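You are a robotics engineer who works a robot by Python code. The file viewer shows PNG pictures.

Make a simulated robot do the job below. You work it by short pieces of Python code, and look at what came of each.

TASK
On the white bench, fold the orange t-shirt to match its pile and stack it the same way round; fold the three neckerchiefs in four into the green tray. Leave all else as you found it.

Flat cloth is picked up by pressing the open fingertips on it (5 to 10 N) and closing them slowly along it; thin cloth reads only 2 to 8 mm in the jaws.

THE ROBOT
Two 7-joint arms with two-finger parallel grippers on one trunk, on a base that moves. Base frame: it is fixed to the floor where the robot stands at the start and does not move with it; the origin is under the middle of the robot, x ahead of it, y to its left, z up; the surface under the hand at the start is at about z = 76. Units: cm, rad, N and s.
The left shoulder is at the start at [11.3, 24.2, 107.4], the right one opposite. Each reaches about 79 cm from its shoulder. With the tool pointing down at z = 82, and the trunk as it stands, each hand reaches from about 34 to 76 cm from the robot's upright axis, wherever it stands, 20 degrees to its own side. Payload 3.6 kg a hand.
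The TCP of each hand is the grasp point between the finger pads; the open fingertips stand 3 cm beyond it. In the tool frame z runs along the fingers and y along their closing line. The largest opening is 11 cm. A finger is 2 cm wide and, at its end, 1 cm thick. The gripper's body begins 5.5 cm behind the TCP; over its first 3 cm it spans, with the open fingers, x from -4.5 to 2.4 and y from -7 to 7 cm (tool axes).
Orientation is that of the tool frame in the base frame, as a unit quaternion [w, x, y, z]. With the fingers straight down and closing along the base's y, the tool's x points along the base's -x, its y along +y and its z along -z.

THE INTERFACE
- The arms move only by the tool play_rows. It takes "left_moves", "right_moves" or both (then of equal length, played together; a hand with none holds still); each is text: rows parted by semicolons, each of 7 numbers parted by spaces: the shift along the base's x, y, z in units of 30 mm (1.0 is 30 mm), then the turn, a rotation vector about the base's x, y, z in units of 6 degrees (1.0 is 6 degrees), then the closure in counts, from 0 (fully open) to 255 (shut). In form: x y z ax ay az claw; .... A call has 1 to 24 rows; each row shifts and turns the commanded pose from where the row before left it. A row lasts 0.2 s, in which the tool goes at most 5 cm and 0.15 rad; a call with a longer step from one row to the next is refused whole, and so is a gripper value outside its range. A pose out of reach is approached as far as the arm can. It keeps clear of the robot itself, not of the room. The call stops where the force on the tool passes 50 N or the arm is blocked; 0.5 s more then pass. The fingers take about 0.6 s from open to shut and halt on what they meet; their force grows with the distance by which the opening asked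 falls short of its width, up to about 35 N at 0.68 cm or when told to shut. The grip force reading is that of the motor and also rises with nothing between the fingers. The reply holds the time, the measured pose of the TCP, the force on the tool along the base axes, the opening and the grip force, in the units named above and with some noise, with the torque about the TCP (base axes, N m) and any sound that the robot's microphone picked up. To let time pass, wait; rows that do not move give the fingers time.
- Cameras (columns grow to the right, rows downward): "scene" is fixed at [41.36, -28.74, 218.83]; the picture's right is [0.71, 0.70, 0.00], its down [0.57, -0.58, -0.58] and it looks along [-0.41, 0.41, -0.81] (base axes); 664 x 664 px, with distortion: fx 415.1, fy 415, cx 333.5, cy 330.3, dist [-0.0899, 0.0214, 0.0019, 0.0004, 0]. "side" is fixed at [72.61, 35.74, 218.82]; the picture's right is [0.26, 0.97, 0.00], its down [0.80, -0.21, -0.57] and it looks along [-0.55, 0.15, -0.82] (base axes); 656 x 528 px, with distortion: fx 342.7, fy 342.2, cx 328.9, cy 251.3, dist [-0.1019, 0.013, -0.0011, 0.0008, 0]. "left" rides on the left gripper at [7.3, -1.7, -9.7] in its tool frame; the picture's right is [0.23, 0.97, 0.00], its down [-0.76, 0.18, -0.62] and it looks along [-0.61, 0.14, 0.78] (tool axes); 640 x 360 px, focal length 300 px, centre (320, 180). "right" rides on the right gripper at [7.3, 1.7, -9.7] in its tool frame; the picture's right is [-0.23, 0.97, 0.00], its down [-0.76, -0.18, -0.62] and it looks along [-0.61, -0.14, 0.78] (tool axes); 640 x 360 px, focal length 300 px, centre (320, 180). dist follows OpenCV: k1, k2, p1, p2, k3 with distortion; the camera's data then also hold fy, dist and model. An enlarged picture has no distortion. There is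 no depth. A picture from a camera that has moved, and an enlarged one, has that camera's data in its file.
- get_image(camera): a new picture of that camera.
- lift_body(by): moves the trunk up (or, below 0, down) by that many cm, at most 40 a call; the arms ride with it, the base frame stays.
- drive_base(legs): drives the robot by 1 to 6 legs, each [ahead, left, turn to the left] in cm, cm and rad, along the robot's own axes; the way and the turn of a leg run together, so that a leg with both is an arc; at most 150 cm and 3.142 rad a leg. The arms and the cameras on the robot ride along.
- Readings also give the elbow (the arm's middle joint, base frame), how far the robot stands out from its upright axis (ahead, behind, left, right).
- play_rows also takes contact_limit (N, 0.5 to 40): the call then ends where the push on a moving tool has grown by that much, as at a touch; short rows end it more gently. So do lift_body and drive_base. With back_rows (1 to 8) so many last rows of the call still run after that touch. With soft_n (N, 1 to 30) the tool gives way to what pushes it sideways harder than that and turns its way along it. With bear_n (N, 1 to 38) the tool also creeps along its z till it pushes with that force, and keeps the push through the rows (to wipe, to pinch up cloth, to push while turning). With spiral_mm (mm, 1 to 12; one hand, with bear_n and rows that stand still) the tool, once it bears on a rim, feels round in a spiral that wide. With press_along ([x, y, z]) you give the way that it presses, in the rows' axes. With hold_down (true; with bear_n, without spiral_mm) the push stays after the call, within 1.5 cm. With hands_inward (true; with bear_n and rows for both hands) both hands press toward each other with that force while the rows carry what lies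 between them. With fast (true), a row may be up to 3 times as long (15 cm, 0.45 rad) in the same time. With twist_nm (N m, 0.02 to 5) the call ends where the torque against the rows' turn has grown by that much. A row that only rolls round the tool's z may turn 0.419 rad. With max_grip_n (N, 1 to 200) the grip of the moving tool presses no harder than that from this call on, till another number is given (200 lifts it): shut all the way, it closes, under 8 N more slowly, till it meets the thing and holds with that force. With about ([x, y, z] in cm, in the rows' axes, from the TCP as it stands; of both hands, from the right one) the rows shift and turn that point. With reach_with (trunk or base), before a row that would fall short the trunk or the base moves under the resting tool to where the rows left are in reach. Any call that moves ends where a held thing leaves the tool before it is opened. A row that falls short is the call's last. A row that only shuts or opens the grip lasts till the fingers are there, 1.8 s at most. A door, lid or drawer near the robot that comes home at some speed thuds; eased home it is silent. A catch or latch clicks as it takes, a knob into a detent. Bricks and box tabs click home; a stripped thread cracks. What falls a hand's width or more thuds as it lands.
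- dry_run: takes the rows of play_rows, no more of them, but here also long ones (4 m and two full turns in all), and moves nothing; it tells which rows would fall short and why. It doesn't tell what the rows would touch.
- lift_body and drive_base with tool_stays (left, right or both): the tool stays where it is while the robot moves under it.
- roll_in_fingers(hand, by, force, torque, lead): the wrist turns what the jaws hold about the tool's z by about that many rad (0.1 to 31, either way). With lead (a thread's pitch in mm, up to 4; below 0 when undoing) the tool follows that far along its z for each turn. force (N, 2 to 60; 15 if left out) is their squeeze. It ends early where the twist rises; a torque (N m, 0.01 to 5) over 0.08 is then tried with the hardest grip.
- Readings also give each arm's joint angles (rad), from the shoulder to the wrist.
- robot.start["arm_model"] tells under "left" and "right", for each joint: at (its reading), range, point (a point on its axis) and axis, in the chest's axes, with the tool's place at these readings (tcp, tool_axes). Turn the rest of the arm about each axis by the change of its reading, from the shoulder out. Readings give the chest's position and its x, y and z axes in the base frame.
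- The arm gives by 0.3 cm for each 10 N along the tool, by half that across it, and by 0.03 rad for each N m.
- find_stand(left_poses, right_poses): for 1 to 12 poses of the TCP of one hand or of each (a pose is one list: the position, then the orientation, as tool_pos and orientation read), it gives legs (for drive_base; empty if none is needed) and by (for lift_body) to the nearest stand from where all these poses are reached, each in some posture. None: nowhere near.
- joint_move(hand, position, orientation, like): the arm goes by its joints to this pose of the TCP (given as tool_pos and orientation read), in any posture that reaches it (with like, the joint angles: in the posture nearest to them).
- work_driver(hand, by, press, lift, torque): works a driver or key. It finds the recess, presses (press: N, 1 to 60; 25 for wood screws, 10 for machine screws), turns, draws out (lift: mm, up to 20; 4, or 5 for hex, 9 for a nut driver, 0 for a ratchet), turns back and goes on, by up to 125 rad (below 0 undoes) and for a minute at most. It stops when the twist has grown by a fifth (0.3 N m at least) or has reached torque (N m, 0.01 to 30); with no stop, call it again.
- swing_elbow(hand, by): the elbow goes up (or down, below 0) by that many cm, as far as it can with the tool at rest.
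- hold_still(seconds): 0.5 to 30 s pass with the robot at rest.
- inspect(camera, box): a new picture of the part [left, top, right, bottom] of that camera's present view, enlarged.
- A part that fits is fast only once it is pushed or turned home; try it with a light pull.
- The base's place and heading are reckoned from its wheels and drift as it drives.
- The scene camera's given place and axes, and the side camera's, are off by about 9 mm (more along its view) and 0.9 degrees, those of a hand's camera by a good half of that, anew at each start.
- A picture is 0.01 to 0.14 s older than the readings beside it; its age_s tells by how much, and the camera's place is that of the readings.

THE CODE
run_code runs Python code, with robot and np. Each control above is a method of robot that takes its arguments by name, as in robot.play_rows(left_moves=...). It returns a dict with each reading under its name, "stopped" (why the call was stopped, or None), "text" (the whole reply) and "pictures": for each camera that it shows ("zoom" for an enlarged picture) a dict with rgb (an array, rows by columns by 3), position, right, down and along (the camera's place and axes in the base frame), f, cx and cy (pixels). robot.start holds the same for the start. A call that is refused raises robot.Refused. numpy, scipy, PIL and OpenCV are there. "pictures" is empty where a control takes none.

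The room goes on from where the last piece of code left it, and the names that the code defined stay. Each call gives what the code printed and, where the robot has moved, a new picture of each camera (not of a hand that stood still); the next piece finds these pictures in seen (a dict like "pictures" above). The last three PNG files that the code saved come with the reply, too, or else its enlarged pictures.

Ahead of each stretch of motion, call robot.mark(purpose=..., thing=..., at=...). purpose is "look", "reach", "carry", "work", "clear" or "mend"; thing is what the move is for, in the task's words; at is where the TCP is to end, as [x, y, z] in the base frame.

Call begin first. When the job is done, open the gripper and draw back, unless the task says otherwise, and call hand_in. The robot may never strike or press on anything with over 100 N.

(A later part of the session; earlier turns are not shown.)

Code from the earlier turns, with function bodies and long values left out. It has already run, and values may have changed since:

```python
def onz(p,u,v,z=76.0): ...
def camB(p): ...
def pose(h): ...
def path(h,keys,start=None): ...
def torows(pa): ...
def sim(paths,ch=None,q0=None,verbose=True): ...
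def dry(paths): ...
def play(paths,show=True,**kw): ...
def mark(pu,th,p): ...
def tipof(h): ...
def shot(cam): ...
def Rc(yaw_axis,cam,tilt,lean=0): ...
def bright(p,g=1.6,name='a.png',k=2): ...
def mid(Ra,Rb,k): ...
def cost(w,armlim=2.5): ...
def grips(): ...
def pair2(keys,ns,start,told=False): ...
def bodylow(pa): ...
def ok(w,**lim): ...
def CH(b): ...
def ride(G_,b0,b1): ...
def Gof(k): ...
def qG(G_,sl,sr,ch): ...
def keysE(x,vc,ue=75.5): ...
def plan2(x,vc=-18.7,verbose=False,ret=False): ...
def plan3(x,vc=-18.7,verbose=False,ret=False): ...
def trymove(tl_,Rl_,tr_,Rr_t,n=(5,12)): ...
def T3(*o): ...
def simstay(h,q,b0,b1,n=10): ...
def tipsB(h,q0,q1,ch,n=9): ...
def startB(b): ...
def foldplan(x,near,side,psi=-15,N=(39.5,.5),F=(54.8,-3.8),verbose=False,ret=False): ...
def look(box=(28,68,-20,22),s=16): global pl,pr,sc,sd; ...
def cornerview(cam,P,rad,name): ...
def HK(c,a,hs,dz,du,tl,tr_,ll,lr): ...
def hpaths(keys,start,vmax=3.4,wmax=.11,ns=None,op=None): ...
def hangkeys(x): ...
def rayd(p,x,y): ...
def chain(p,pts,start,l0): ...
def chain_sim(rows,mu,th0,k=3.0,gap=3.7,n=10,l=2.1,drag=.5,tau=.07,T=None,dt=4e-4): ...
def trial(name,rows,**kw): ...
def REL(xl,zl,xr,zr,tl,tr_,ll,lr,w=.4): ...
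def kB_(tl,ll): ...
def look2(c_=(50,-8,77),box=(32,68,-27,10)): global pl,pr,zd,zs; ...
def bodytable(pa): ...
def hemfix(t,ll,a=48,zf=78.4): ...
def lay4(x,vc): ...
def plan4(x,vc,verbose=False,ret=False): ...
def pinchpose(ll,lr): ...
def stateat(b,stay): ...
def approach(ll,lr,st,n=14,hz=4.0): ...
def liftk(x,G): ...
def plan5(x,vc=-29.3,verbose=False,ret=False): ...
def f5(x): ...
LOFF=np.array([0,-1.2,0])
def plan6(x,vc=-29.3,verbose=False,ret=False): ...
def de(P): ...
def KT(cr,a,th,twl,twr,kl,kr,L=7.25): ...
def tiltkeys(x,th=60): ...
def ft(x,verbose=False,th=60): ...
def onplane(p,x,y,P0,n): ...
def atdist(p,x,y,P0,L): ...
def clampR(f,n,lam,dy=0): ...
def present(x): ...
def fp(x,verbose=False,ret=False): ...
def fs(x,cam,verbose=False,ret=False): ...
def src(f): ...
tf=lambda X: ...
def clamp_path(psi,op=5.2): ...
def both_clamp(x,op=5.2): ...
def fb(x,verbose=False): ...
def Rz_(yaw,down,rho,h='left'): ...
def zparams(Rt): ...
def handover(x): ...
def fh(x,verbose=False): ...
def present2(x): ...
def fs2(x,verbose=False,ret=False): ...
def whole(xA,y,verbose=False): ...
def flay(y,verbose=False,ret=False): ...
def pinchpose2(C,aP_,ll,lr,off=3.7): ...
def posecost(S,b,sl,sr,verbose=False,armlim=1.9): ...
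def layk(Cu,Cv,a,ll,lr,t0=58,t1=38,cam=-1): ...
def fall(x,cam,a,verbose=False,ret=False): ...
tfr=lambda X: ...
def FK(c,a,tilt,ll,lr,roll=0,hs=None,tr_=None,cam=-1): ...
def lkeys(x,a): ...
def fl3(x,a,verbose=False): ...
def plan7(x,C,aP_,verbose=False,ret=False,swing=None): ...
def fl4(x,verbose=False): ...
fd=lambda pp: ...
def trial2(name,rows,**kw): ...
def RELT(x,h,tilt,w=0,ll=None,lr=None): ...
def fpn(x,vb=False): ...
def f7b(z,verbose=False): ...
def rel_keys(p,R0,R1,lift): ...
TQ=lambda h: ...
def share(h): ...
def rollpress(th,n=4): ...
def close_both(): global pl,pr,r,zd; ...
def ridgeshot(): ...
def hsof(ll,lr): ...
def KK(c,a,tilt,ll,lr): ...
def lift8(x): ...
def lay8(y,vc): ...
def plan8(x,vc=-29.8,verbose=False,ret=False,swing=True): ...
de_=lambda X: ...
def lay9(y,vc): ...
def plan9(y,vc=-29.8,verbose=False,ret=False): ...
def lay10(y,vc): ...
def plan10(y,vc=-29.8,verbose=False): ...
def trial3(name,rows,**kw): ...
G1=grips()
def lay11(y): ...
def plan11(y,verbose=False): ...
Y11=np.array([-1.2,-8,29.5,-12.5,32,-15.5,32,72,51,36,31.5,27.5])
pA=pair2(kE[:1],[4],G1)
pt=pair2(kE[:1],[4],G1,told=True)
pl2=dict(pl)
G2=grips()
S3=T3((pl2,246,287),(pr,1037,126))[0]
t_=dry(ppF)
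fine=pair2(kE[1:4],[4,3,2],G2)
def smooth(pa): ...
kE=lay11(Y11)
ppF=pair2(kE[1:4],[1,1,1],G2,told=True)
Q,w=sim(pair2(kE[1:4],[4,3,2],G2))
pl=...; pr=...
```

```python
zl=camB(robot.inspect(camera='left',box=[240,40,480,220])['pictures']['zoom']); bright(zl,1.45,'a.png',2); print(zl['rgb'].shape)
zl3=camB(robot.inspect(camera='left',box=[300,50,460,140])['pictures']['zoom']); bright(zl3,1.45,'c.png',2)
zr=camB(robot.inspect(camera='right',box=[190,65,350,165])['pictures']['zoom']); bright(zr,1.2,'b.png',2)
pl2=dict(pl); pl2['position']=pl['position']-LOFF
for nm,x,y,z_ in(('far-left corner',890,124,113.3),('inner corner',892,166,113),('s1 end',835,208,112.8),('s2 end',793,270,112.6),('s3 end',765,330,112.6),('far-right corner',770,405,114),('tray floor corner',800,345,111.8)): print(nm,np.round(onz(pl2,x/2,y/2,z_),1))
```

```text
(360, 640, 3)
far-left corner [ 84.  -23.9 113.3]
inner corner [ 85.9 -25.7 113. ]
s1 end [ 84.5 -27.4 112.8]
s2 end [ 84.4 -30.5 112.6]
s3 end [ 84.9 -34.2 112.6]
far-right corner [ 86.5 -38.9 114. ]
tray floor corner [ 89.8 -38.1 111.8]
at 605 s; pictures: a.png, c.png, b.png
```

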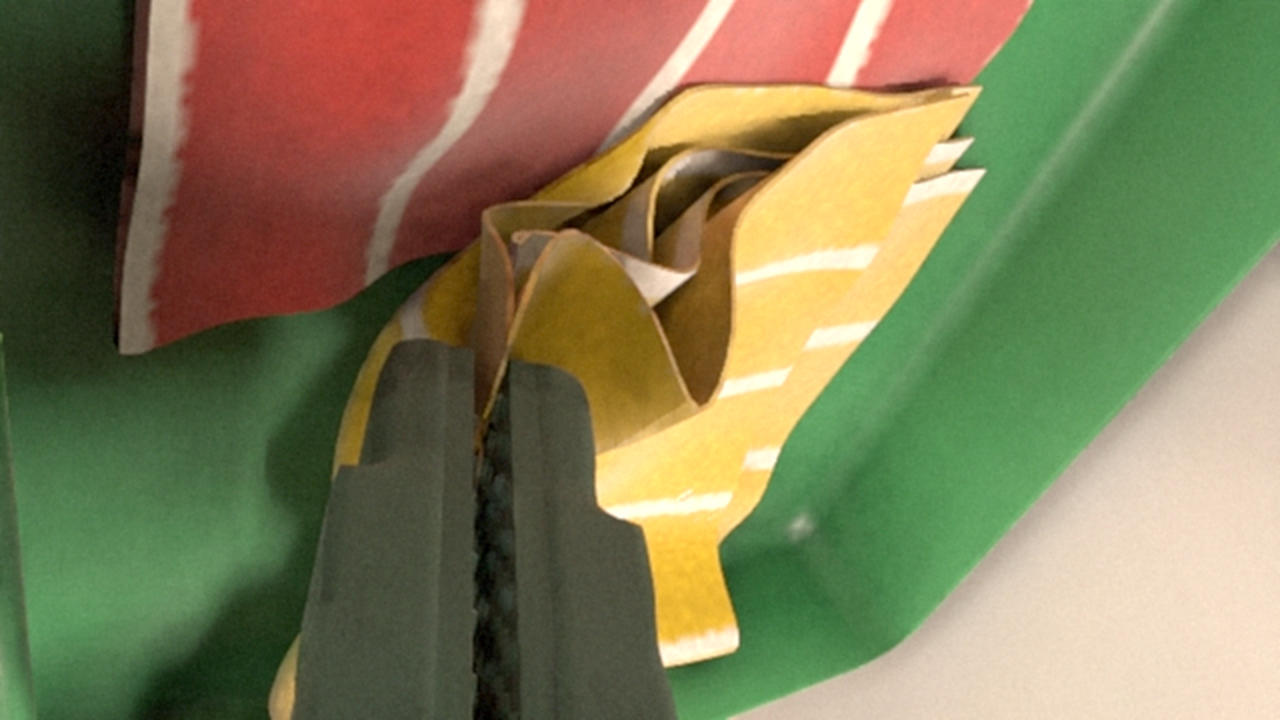

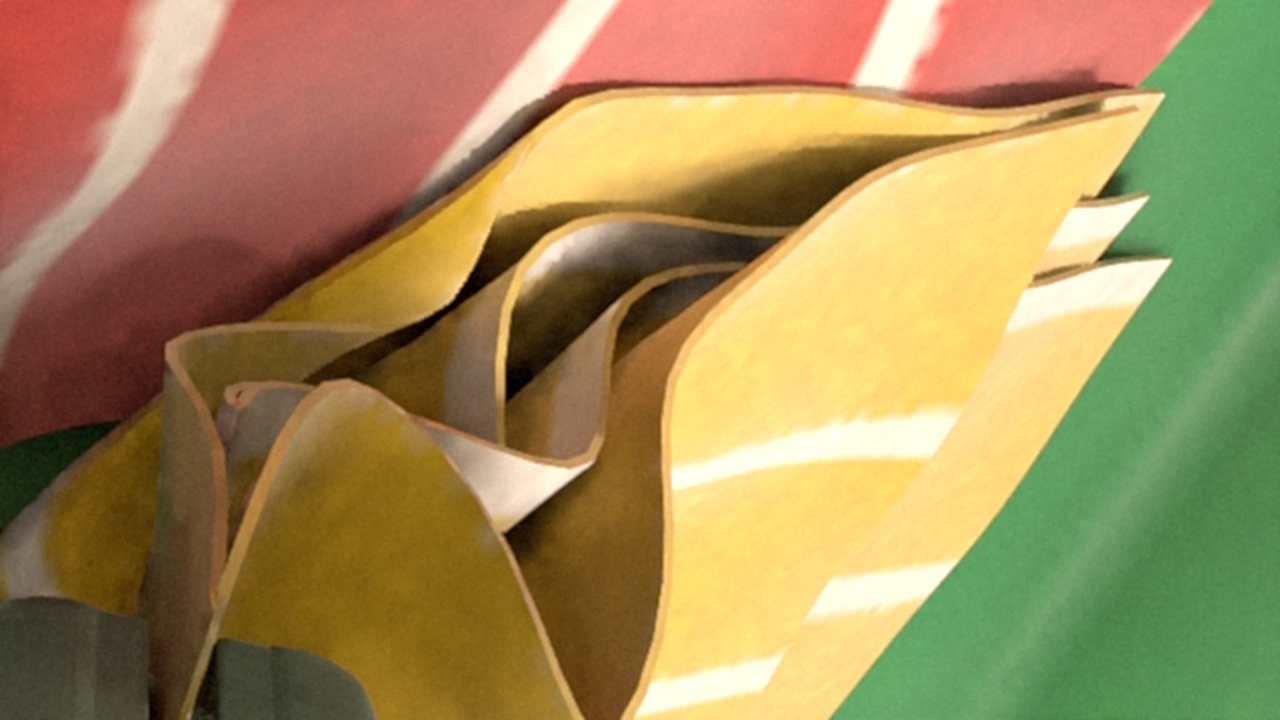

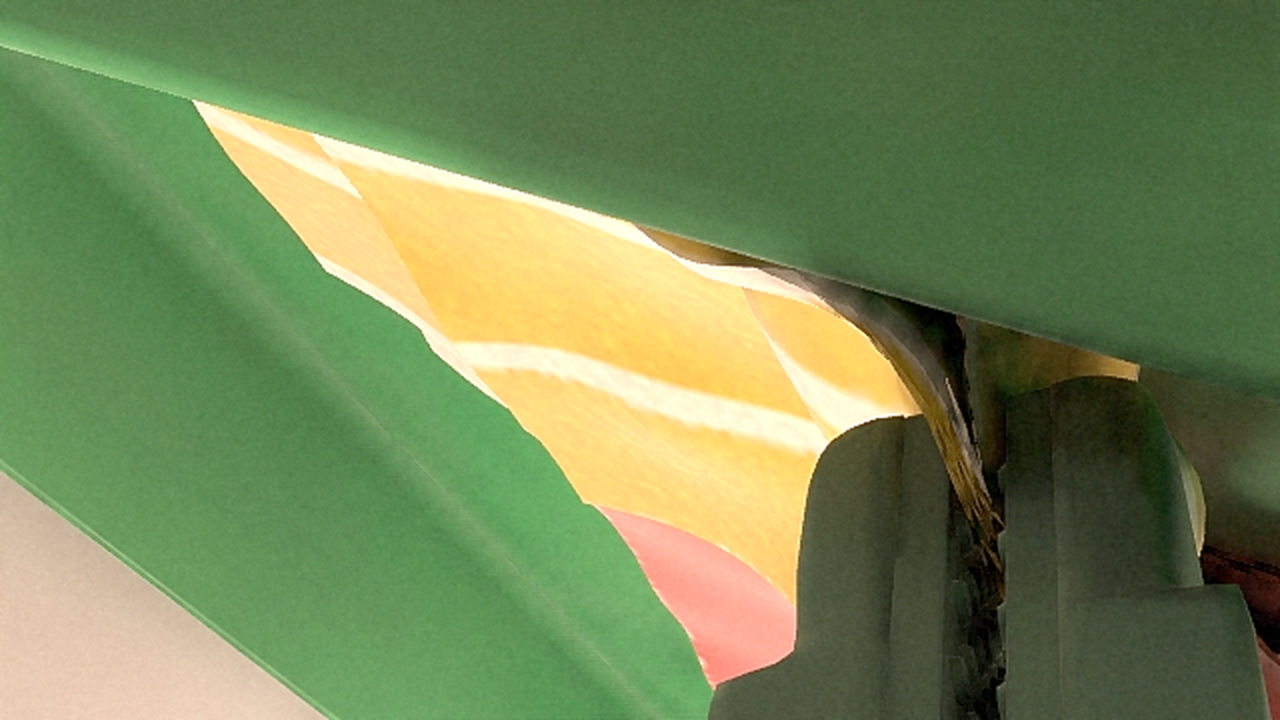

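```python
G2=grips()
def fin(y):
    t,l,r_,u=y; k=KK([u,-28.3,114.7],-.5,t,l,r_); e=np.array(k[1])+[0,0,.10]; return [(k[0],e/np.linalg.norm(e),k[2],k[3],k[4])]
for y in([25,-10,31,72.8],[22,-10,30,72.6],[20,-12,30,72.5],[22,-6,31,72.6],[25,-4,32,72.8]):
    p2=pair2(fin(y),[4],G2); Q,w=sim(p2); print(y,bodylow(p2['left']),bodylow(p2['right']))
print([np.round(onz(pl2,x/2,y/2,116),1) for x,y in((380,20),(395,200),(410,380),(420,470))])
```

```text
sim 4 rows {'l.shelf': (3.56, 1), 'l.torso': (4.42, 4), 'l.camarm': (3.14, 4), 'l.jl': (0.12, 4), 'r.wall': (4.37, 1), 'r.shelf': (2.61, 1), 'r.camarm': (4.91, 4), 'arms': (4.76, 4)}
    left [ 1.41 -0.29 -0.24  0.86  0.84 -2.12 -0.32] sw 6
    right [ 1.41  0.02 -0.36  0.82  1.5  -1.91 -0.81] sw 19
[25, -10, 31, 72.8] 3.56 2.55
sim 4 rows {'l.shelf': (3.63, 1), 'l.torso': (4.38, 4), 'l.camarm': (3.12, 4), 'l.jl': (0.11, 4), 'r.wall': (4.49, 1), 'r.shelf': (2.7, 1), 'r.camarm': (4.8, 4), 'arms': (4.55, 4)}
    left [ 1.45 -0.29 -0.22  0.78  0.86 -2.13 -0.32] sw 6
    right [ 1.45  0.   -0.37  0.74  1.51 -1.94 -0.79] sw 20
[22, -10, 30, 72.6] 3.56 2.68
sim 4 rows {'l.shelf': (3.66, 1), 'l.torso': (4.49, 4), 'l.camarm': (3.15, 4), 'l.jl': (0.11, 4), 'r.wall': (4.57, 1), 'r.shelf': (2.74, 1), 'r.camarm': (4.8, 4), 'arms': (4.91, 4)}
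    left [ 1.47 -0.29 -0.19  0.75  0.89 -2.13 -0.33] sw 4
    right [ 1.48 -0.01 -0.37  0.67  1.52 -1.96 -0.79] sw 19
[20, -12, 30, 72.5] 3.56 2.68
sim 4 rows {'l.shelf': (3.67, 1), 'l.torso': (4.09, 4), 'l.camarm': (3.07, 4), 'l.jl': (0.09, 4), 'r.wall': (4.47, 1), 'r.shelf': (2.68, 1), 'r.camarm': (4.85, 4), 'arms': (4.05, 4)}
    left [ 1.49 -0.31 -0.25  0.7   0.82 -2.12 -0.3 ] sw 8
    right [ 1.45  0.   -0.36  0.74  1.52 -1.94 -0.8 ] sw 19
[22, -6, 31, 72.6] 3.56 2.68
sim 4 rows {'l.shelf': (3.61, 1), 'l.torso': (4.0, 4), 'l.camarm': (3.04, 4), 'l.jl': (0.09, 4), 'r.wall': (4.35, 1), 'r.shelf': (2.59, 1), 'r.camarm': (4.96, 4), 'arms': (3.9, 4)}
    left [ 1.46 -0.31 -0.28  0.75  0.78 -2.12 -0.29] sw 9
    right [ 1.41  0.02 -0.35  0.81  1.51 -1.9  -0.83] sw 19
[25, -4, 32, 72.8] 3.56 2.48
[array([ 69.7, -19.7, 116. ]), array([ 69.6, -22.1, 116. ]), array([ 69.5, -26.3, 116. ]), array([ 69.5, -30. , 116. ])]
at 605 s; pictures: none, as the robot has not moved
```

```python
y=[22,-6.5,31,72.6]; p2=pair2(fin(y),[4],G2); Q,w=sim(p2); pt=pair2(fin(y),[4],G2,told=True); t_=dry(pt)
if ok(w) and 'every row is in reach' in str(t_):
    mark('carry','yellow neckerchief',pt['right'][-1][0]); r=play(pt,contact_limit=4); print(r['stopped'],tipof('left'),tipof('right'))
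    pl=shot('left'); pr=shot('right'); zl=camB(robot.inspect(camera='left',box=[220,30,540,230])['pictures']['zoom']); bright(zl,1.45,'a.png',2); bright(pr,1.5,'b.png',2)
```

```text
sim 4 rows {'l.shelf': (3.66, 1), 'l.torso': (4.12, 4), 'l.camarm': (3.08, 4), 'l.jl': (0.09, 4), 'r.wall': (4.47, 1), 'r.shelf': (2.68, 1), 'r.camarm': (4.85, 4), 'arms': (4.14, 4)}
    left [ 1.49 -0.31 -0.24  0.71  0.83 -2.12 -0.31] sw 7
    right [ 1.45  0.   -0.36  0.74  1.52 -1.94 -0.8 ] sw 19
dry: every row is in reach
   left joints allow a turn about the tool's z of : [2.793, -3.316]
   right joints allow a turn about the tool's z of : [3.84, -2.094]
l tcp [ 71.88 -25.61 116.9 ] z [ 0.37 -0.12 -0.92] y [ 0.93 -0.01  0.37] open 0.27 grip 9.8 F [ 0.81 -1.24 -0.5 ] 
    q [ 1.53 -0.31 -0.32  0.63  0.88 -2.06 -0.3 ] elb [ 43.  -8. 124.] camarm 3.1
r tcp [ 71.81 -33.15 116.22] z [ 0.32  0.52 -0.79] y [-0.93  0.01 -0.37] open 0.22 grip 34.9 F [-0.27  0.85  0.5 ] 
    q [ 1.45  0.   -0.36  0.74  1.52 -1.94 -0.8 ] elb [ 39. -45. 121.] shelf 3.3
None [ 72.98 -25.97 114.13] [ 72.78 -31.61 113.84]
at 607 s; pictures: scene, right, left, side, a.png, b.png
```

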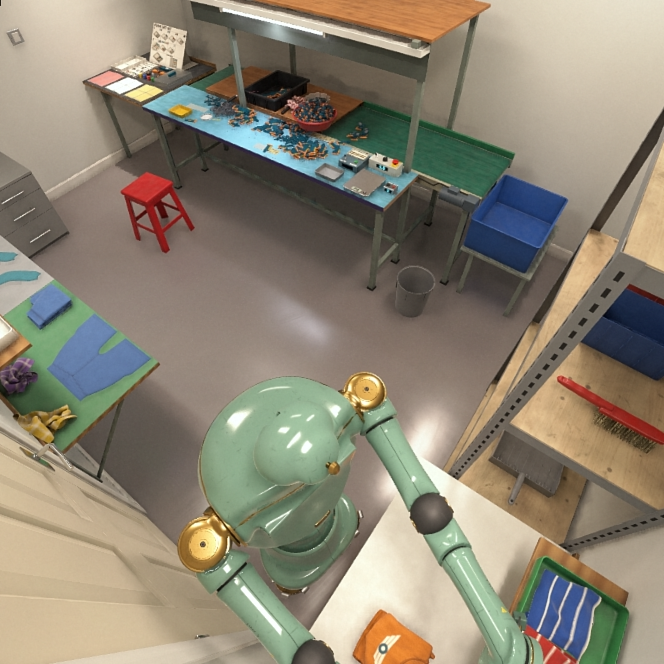

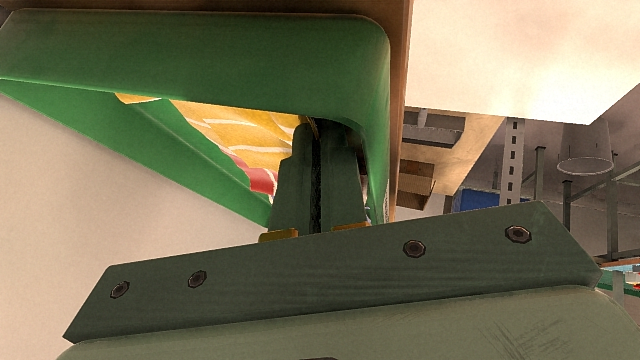

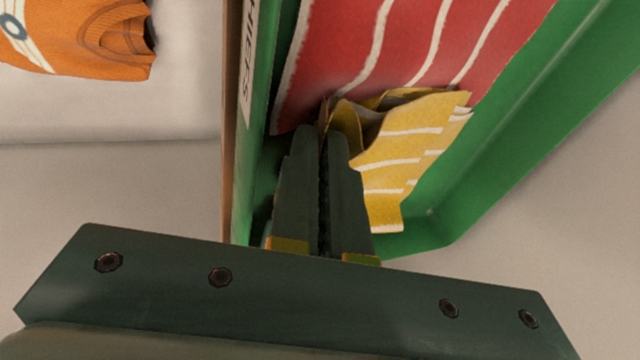

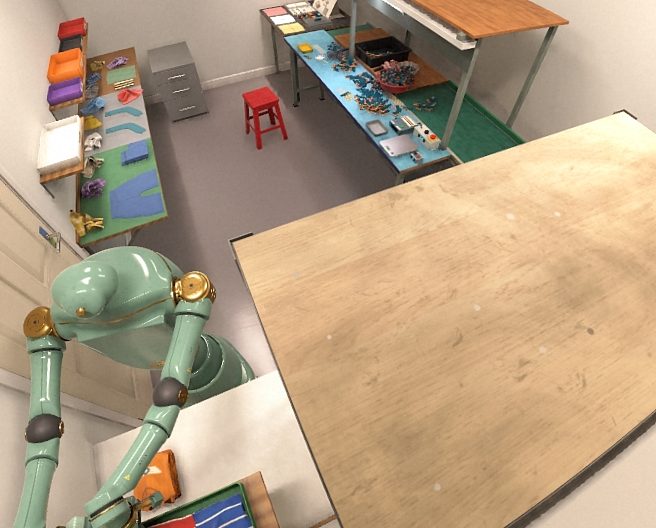

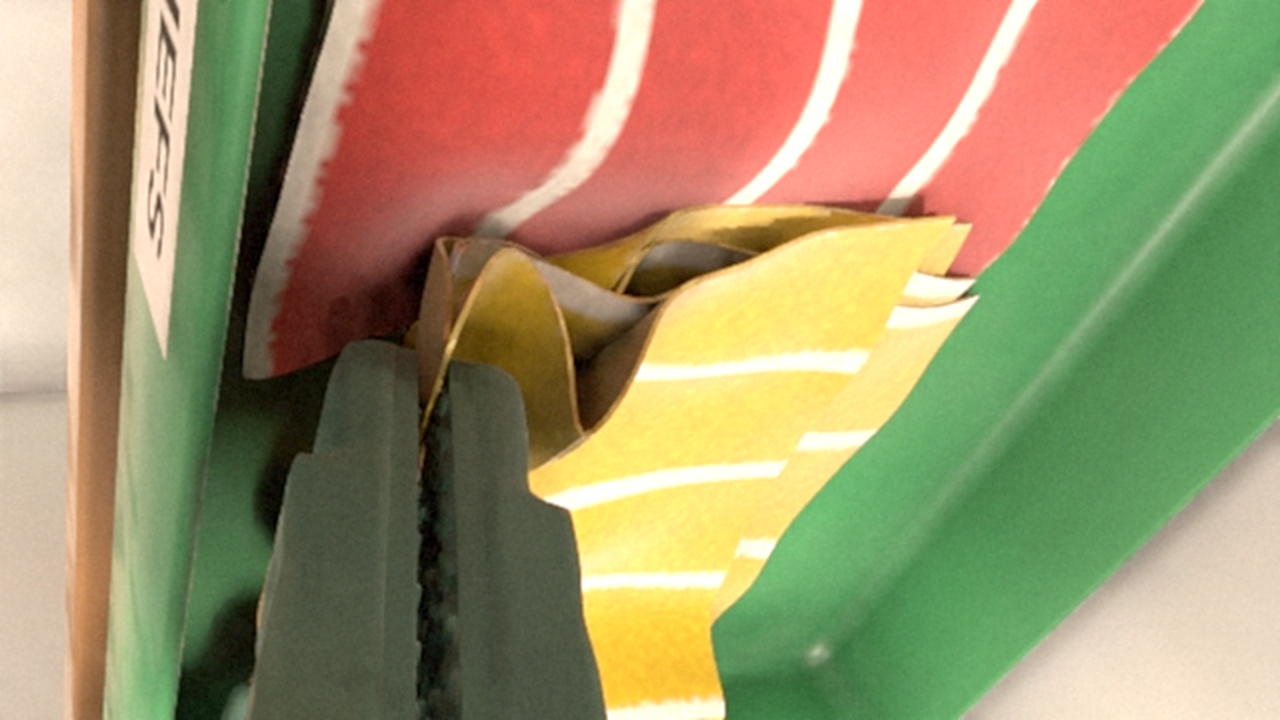

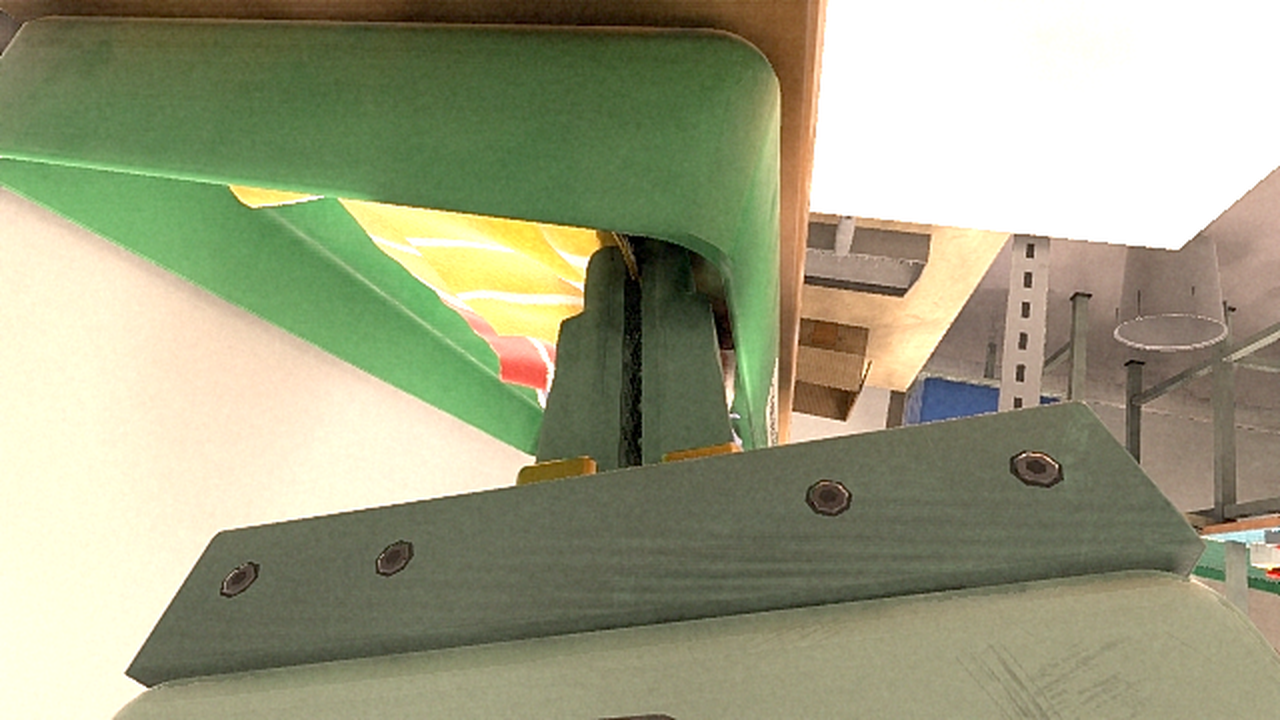

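```python
pl2=dict(pl); pl2['position']=pl['position']-LOFF
zl=camB(robot.inspect(camera='left',box=[330,150,490,260])['pictures']['zoom']); bright(zl,1.3,'a.png',2); zl2=dict(zl); zl2['position']=zl['position']-LOFF
zr=camB(robot.inspect(camera='right',box=[100,80,310,200])['pictures']['zoom']); bright(zr,1.15,'b.png',2)
print('corner',T3((pl2,803,462),(pr,252,207)))
```

```text
corner (array([ 82.  , -34.13, 114.99]), [0.14, 0.14])
at 607 s; pictures: a.png, b.png
```

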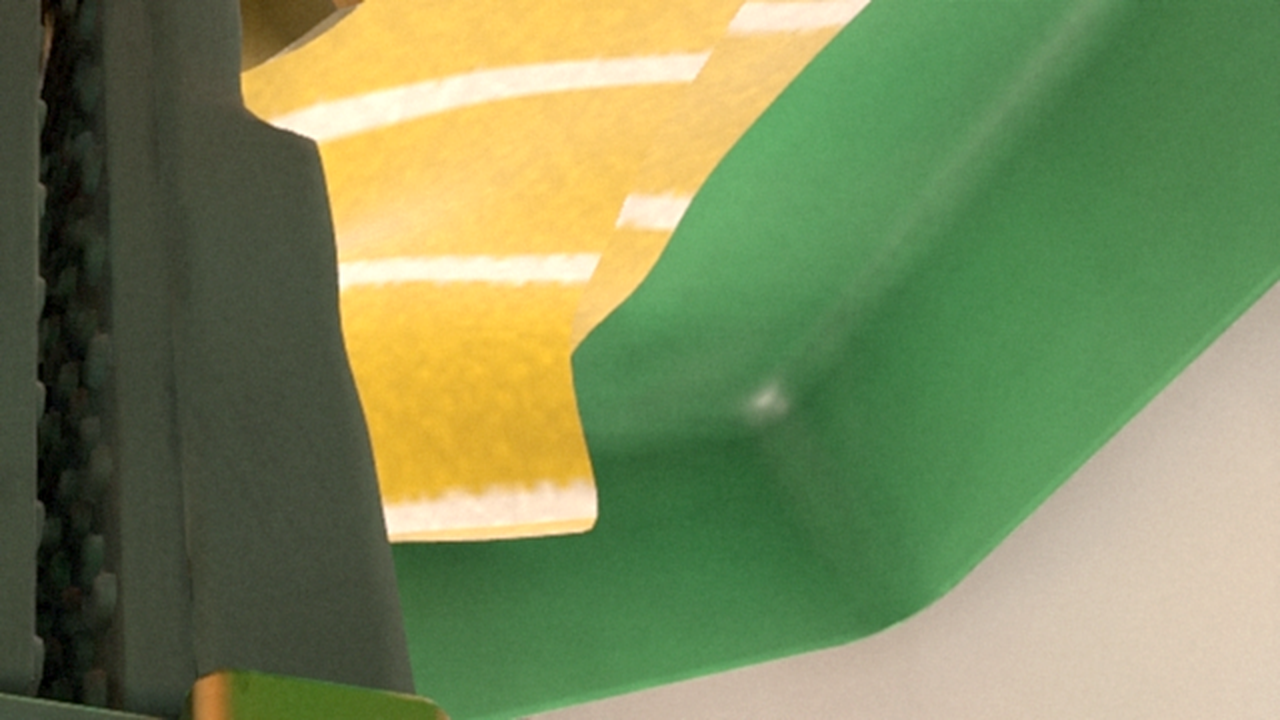

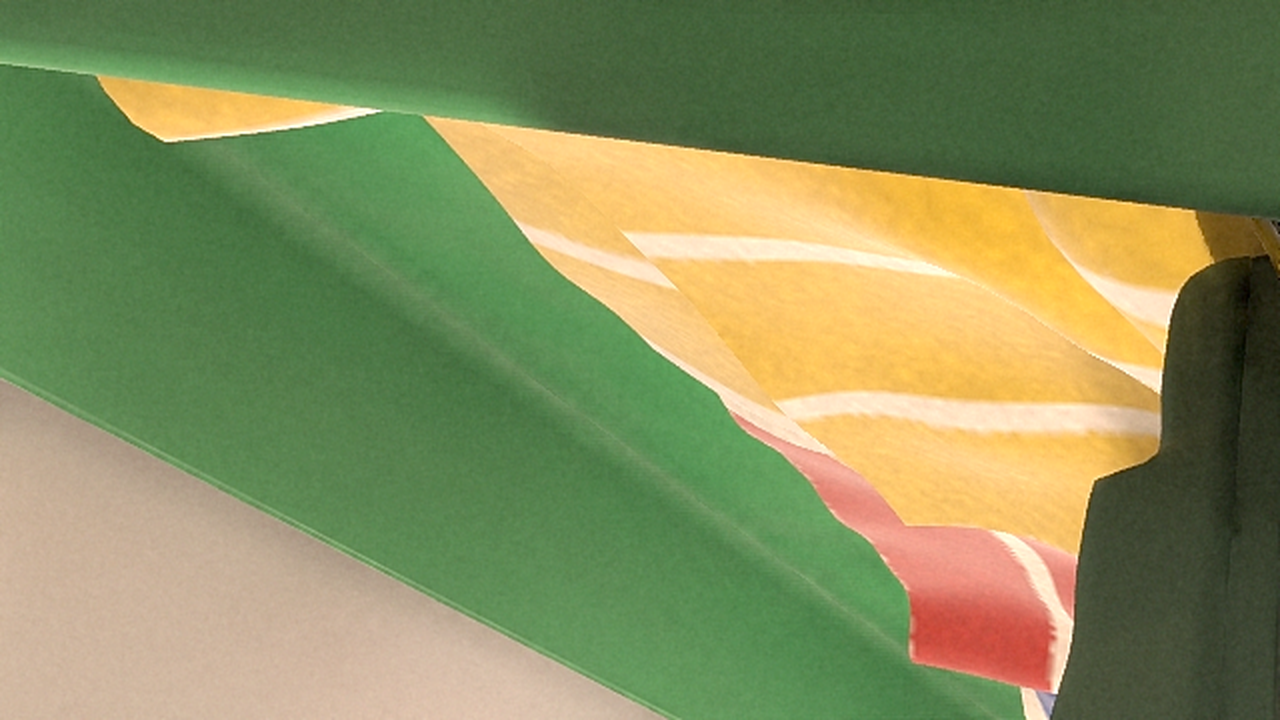

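```python
print('corner',T3((zl2,595,520),(zr,167,140)))
P2,e=T3((zl2,705,67),(zr,632,243)); print('s2 end',P2,e)
zl0=camB(robot.inspect(camera='left',box=[220,30,540,230])['pictures']['zoom']); zl0['position']=zl0['position']-LOFF
P1,e=T3((zl0,866,362),(zr,785,408)); print('s1 end',P1,e,np.linalg.norm(P1-P2))
print('s3 end',atdist(zl2,595,267,P2,3.25))
print('corner of top layer',atdist(zl0,955,220,P1,3.3))
print('inner s6 end',T3((zl0,873,438),(zr,527,232)), 'inner s7',T3((zl0,968,310),(zr,660,350)))
print('s4 further in',T3((zl2,390,520),(zr,380,110)))
print('rim',[np.round(onz(zl2,x/2,y/2,116),1) for x,y in((530,715),(850,645))])
```

```text
corner (array([ 82.14, -34.03, 114.94]), [0.14, 0.14])
s2 end [ 82.25 -28.55 112.67] [0.13, 0.13]
s1 end [ 81.85 -25.38 113.2 ] [0.19, 0.19] 3.23879607261711
s3 end (array([ 79.9, -29.2, 114.8]), array([ 82.4, -31.8, 112.9]))
corner of top layer (array([ 81.2, -22.2, 113.9]), array([ 84.2, -23.6, 111.7]))
inner s6 end (array([ 84.27, -27.96, 112.52]), [0.21, 0.21]) inner s7 (array([ 84.45, -24.79, 112.51]), [0.23, 0.23])
s4 further in (array([ 79.75, -34.35, 114.42]), [0.07, 0.07])
rim [array([ 82.2, -37.2, 116. ]), array([ 87.9, -37.5, 116. ])]
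at 607 s; pictures: 1198_zoom.png
```

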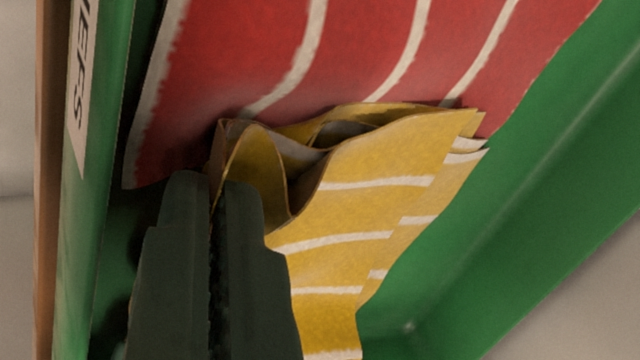

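```python
pl_,Rl=pose('left'); pr_,Rr=pose('right'); Rl2,Rr2=Rc(0,1,40,-10),Rc(0,-1,40,26)
paL=path('left',[(2,pl_+[.55,0.1,.25],None,1.6),(1,pl_+[.55,0.2,.5],None,None),(3,pl_+[-0.2,0.7,3.6],Rc(0,1,27,-7),None),(3,pl_+[-1.8,1.6,7.0],Rl2,2.)])
paR=path('right',[(2,pr_+[.6,-0.15,.2],None,1.6),(1,pr_+[.6,-0.3,.5],None,None),(3,pr_+[-0.1,-1.2,3.6],Rc(0,-1,27,29),None),(3,pr_+[-1.6,-1.2,7.2],Rr2,2.)])
Q,w=sim({'left':paL,'right':paR}); print(bodylow(paL),bodylow(paR)); t_=dry({'left':paL,'right':paR})
if ok(w) and 'every row is in reach' in str(t_):
    mark('clear','yellow neckerchief',paR[-1][0]); r=play({'left':paL,'right':paR})
    pl=shot('left'); pr=shot('right'); bright(pl,1.45,'a.png',2); bright(pr,1.45,'b.png',2)
```

```text
sim 9 rows {'l.shelf': (4.61, 1), 'l.torso': (4.06, 1), 'l.camarm': (2.79, 9), 'l.jl': (0.09, 1), 'r.wall': (2.47, 9), 'r.shelf': (2.99, 1), 'r.camarm': (4.55, 9), 'arms': (3.11, 1)}
    left [ 1.35 -0.25 -0.36  1.21  0.84 -2.22 -0.22] sw 12
    right [ 1.35  0.1  -0.37  1.21  1.43 -1.93 -0.71] sw 21
4.97 2.61
dry: every row is in reach
NOT OK {'l.camarm': (2.79, 9), 'r.wall': (2.47, 9)}
at 607 s; pictures: scene, side
```

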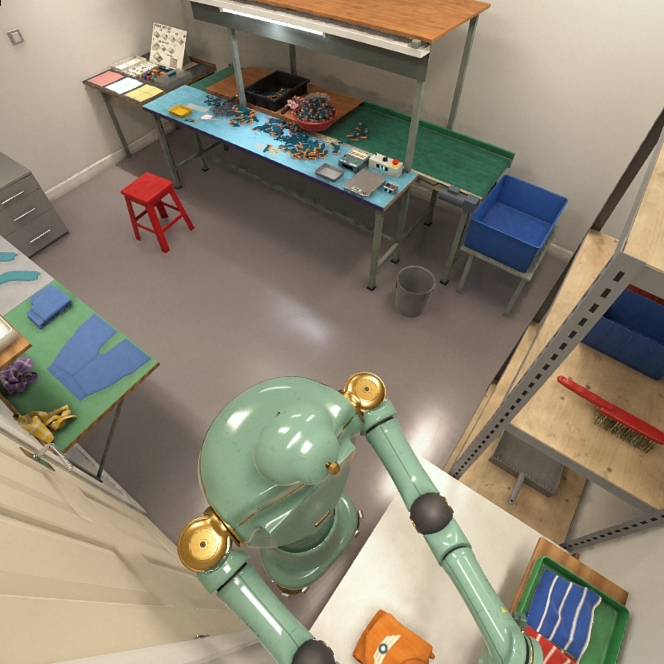

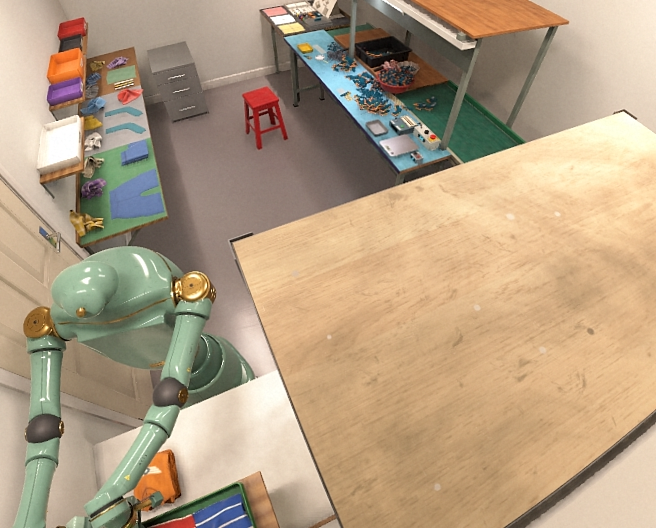

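```python
bestc=None
for ll,lr,dv,t_ in((-13,22,1.0,38),(-14,20,1.5,40),(-15,22,2.,40),(-13,18,.5,38)):
    paL=path('left',[(2,pl_+[.55,0.1,.25],None,1.6),(1,pl_+[.55,0.2,.5],None,None),(3,pl_+[-0.1,0.9,3.6],Rc(0,1,27,-9),None),(3,pl_+[-1.4,2.2+dv,7.0],Rc(0,1,t_,ll),2.)])
    paR=path('right',[(2,pr_+[.6,-0.15,.2],None,1.6),(1,pr_+[.6,-0.25,.5],None,None),(3,pr_+[0,-.4,3.6],Rc(0,-1,27,27),None),(3,pr_+[-1.2,dv,7.2],Rc(0,-1,t_,lr),2.)])
    Q,w=sim({'left':paL,'right':paR},verbose=False); c_=cost(w); print(ll,lr,dv,round(c_,2),w['l.camarm'],w['r.wall'],w['arms'],w['r.camarm'])
    if bestc is None or c_<bestc[0]: bestc=(c_,paL,paR,w)
c_,paL,paR,w=bestc; t_=dry({'left':paL,'right':paR})
if ok(w) and 'every row is in reach' in str(t_) and min(bodylow(paL),bodylow(paR))>2:
    mark('clear','yellow neckerchief',paR[-1][0]); r=play({'left':paL,'right':paR})
    pl=shot('left'); pr=shot('right'); bright(pl,1.45,'a.png',2); bright(pr,1.45,'b.png',2)
```

```text
-13 22 1.0 3.4 (2.88, 8) (4.07, 9) (3.13, 1) (4.28, 9)
-14 20 1.5 3.37 (2.9, 7) (4.17, 8) (3.13, 1) (4.25, 9)
-15 22 2.0 3.36 (2.91, 7) (4.24, 8) (3.13, 1) (4.33, 9)
-13 18 0.5 3.4 (2.88, 8) (4.03, 9) (3.13, 1) (4.12, 9)
dry: every row is in reach
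   left joints allow a turn about the tool's z of : [2.967, -3.491]
   right joints allow a turn about the tool's z of : [3.84, -2.269]
l tcp [ 70.49 -21.34 123.88] z [ 0.62 -0.26 -0.74] y [ 0.76 -0.    0.65] open 1.85 grip 0.0 F [ 0.46 -0.28 -0.8 ] 
    q [ 1.3  -0.2  -0.28  1.32  0.91 -2.23 -0.3 ] elb [ 43.  -5. 116.] camarm 3.0
r tcp [ 70.57 -31.13 123.5 ] z [ 0.6   0.37 -0.71] y [-0.77  0.   -0.64] open 1.85 grip 0.1 F [ 0.13  0.18 -0.1 ] 
    q [ 1.38  0.04 -0.44  1.2   1.35 -1.92 -0.63] elb [ 38. -46. 119.] camarm 4.3
at 609 s; pictures: scene, right, left, side, a.png, b.png
```

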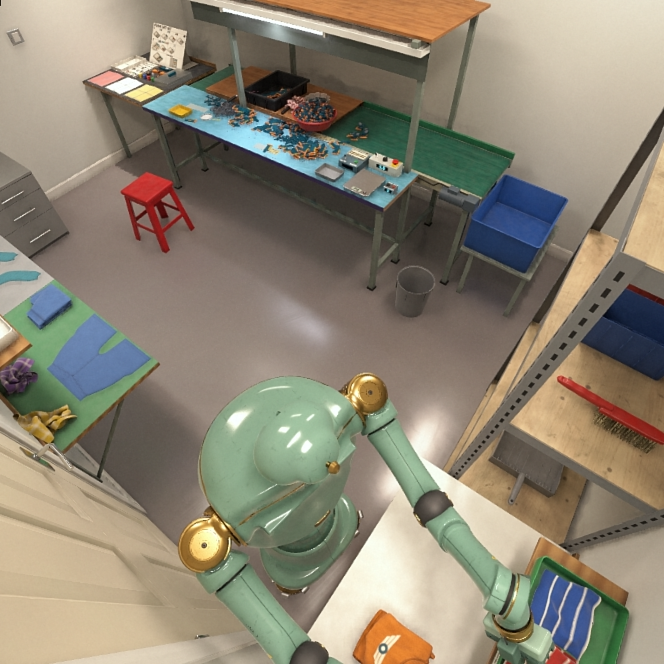

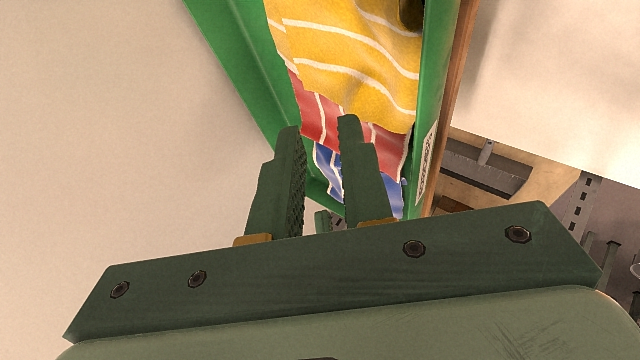

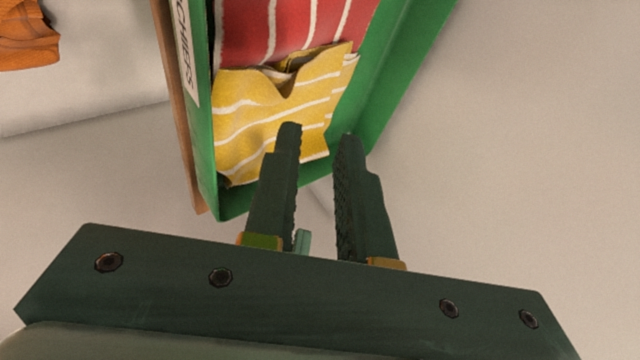

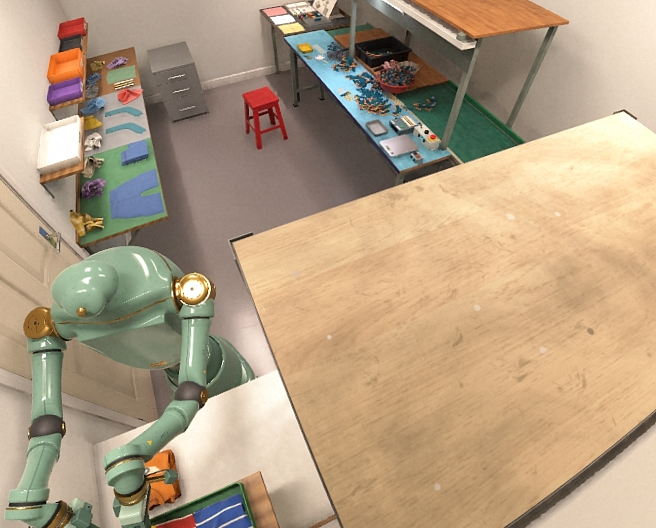

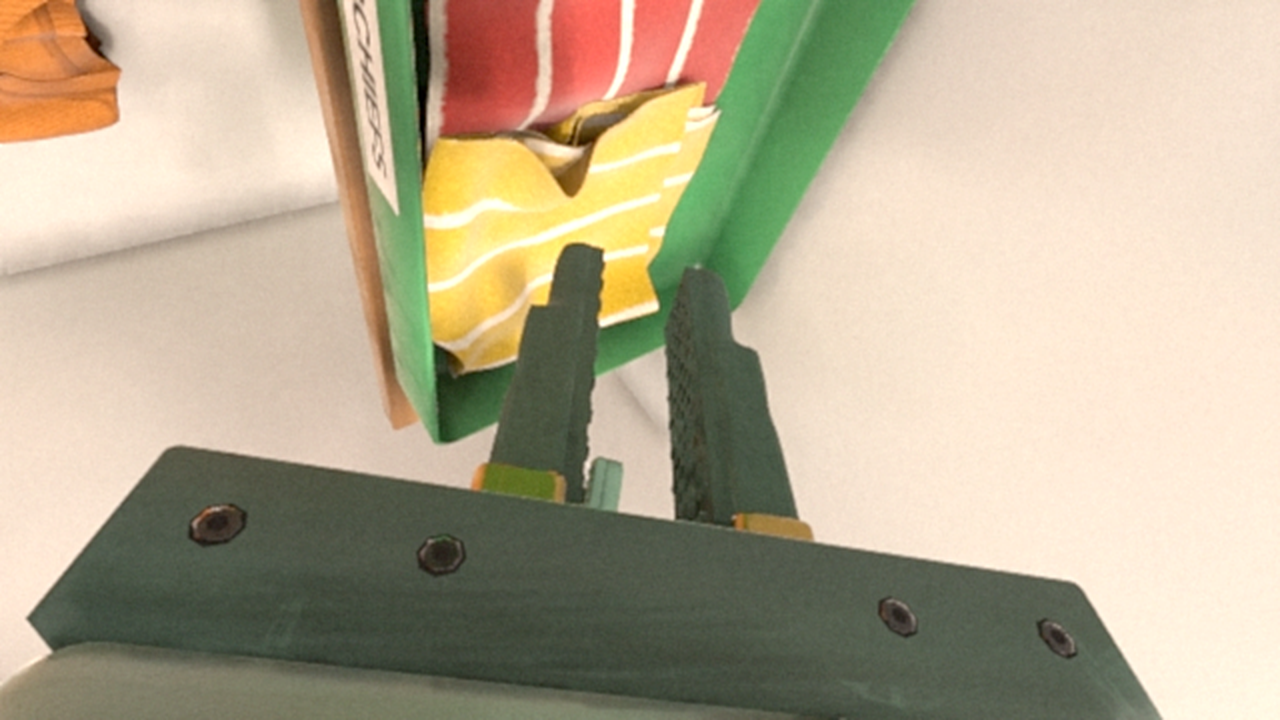

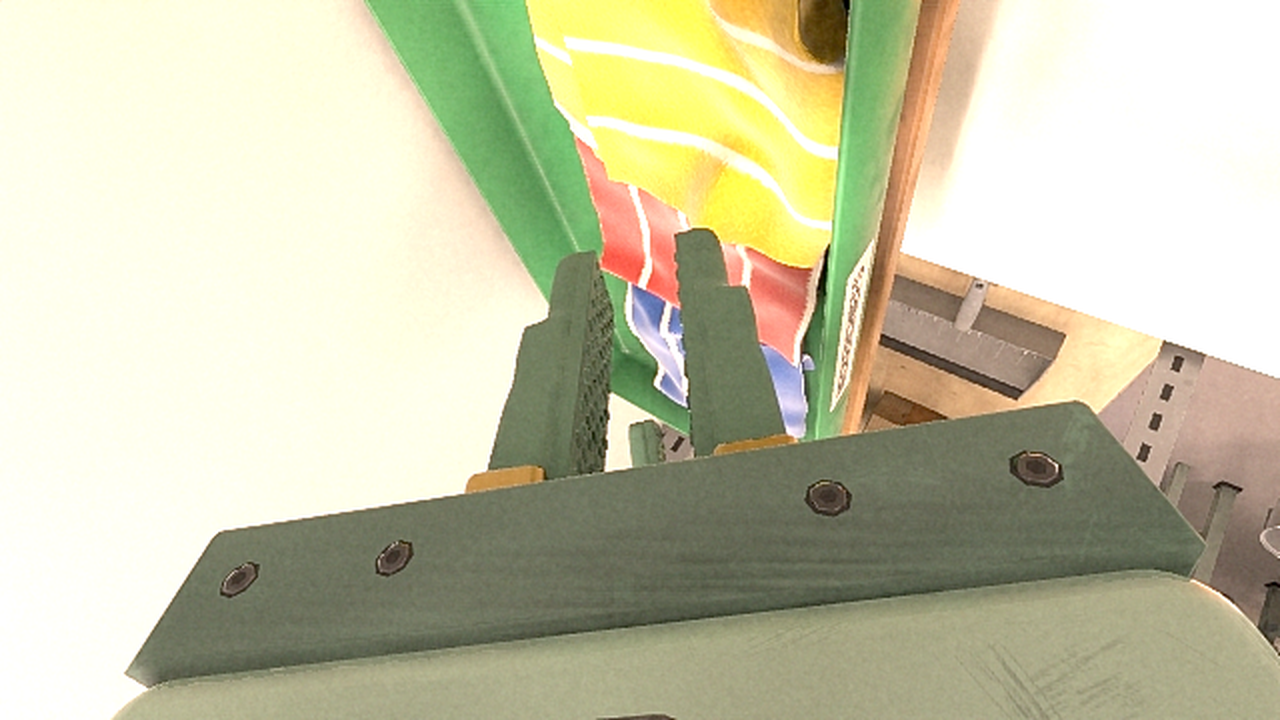

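```python
zl=camB(robot.inspect(camera='left',box=[195,25,385,205])['pictures']['zoom']); print(zl['rgb'].shape); bright(zl,1.3,'a.png',2); zl2=dict(zl); zl2['position']=zl['position']-LOFF
zr=camB(robot.inspect(camera='right',box=[240,0,450,145])['pictures']['zoom']); bright(zr,1.15,'b.png',2)
zl4=camB(robot.inspect(camera='left',box=[205,135,305,200])['pictures']['zoom']); bright(zl4,1.5,'c.png',2)
```

```text
(360, 640, 3)
at 609 s; pictures: a.png, b.png, c.png
```

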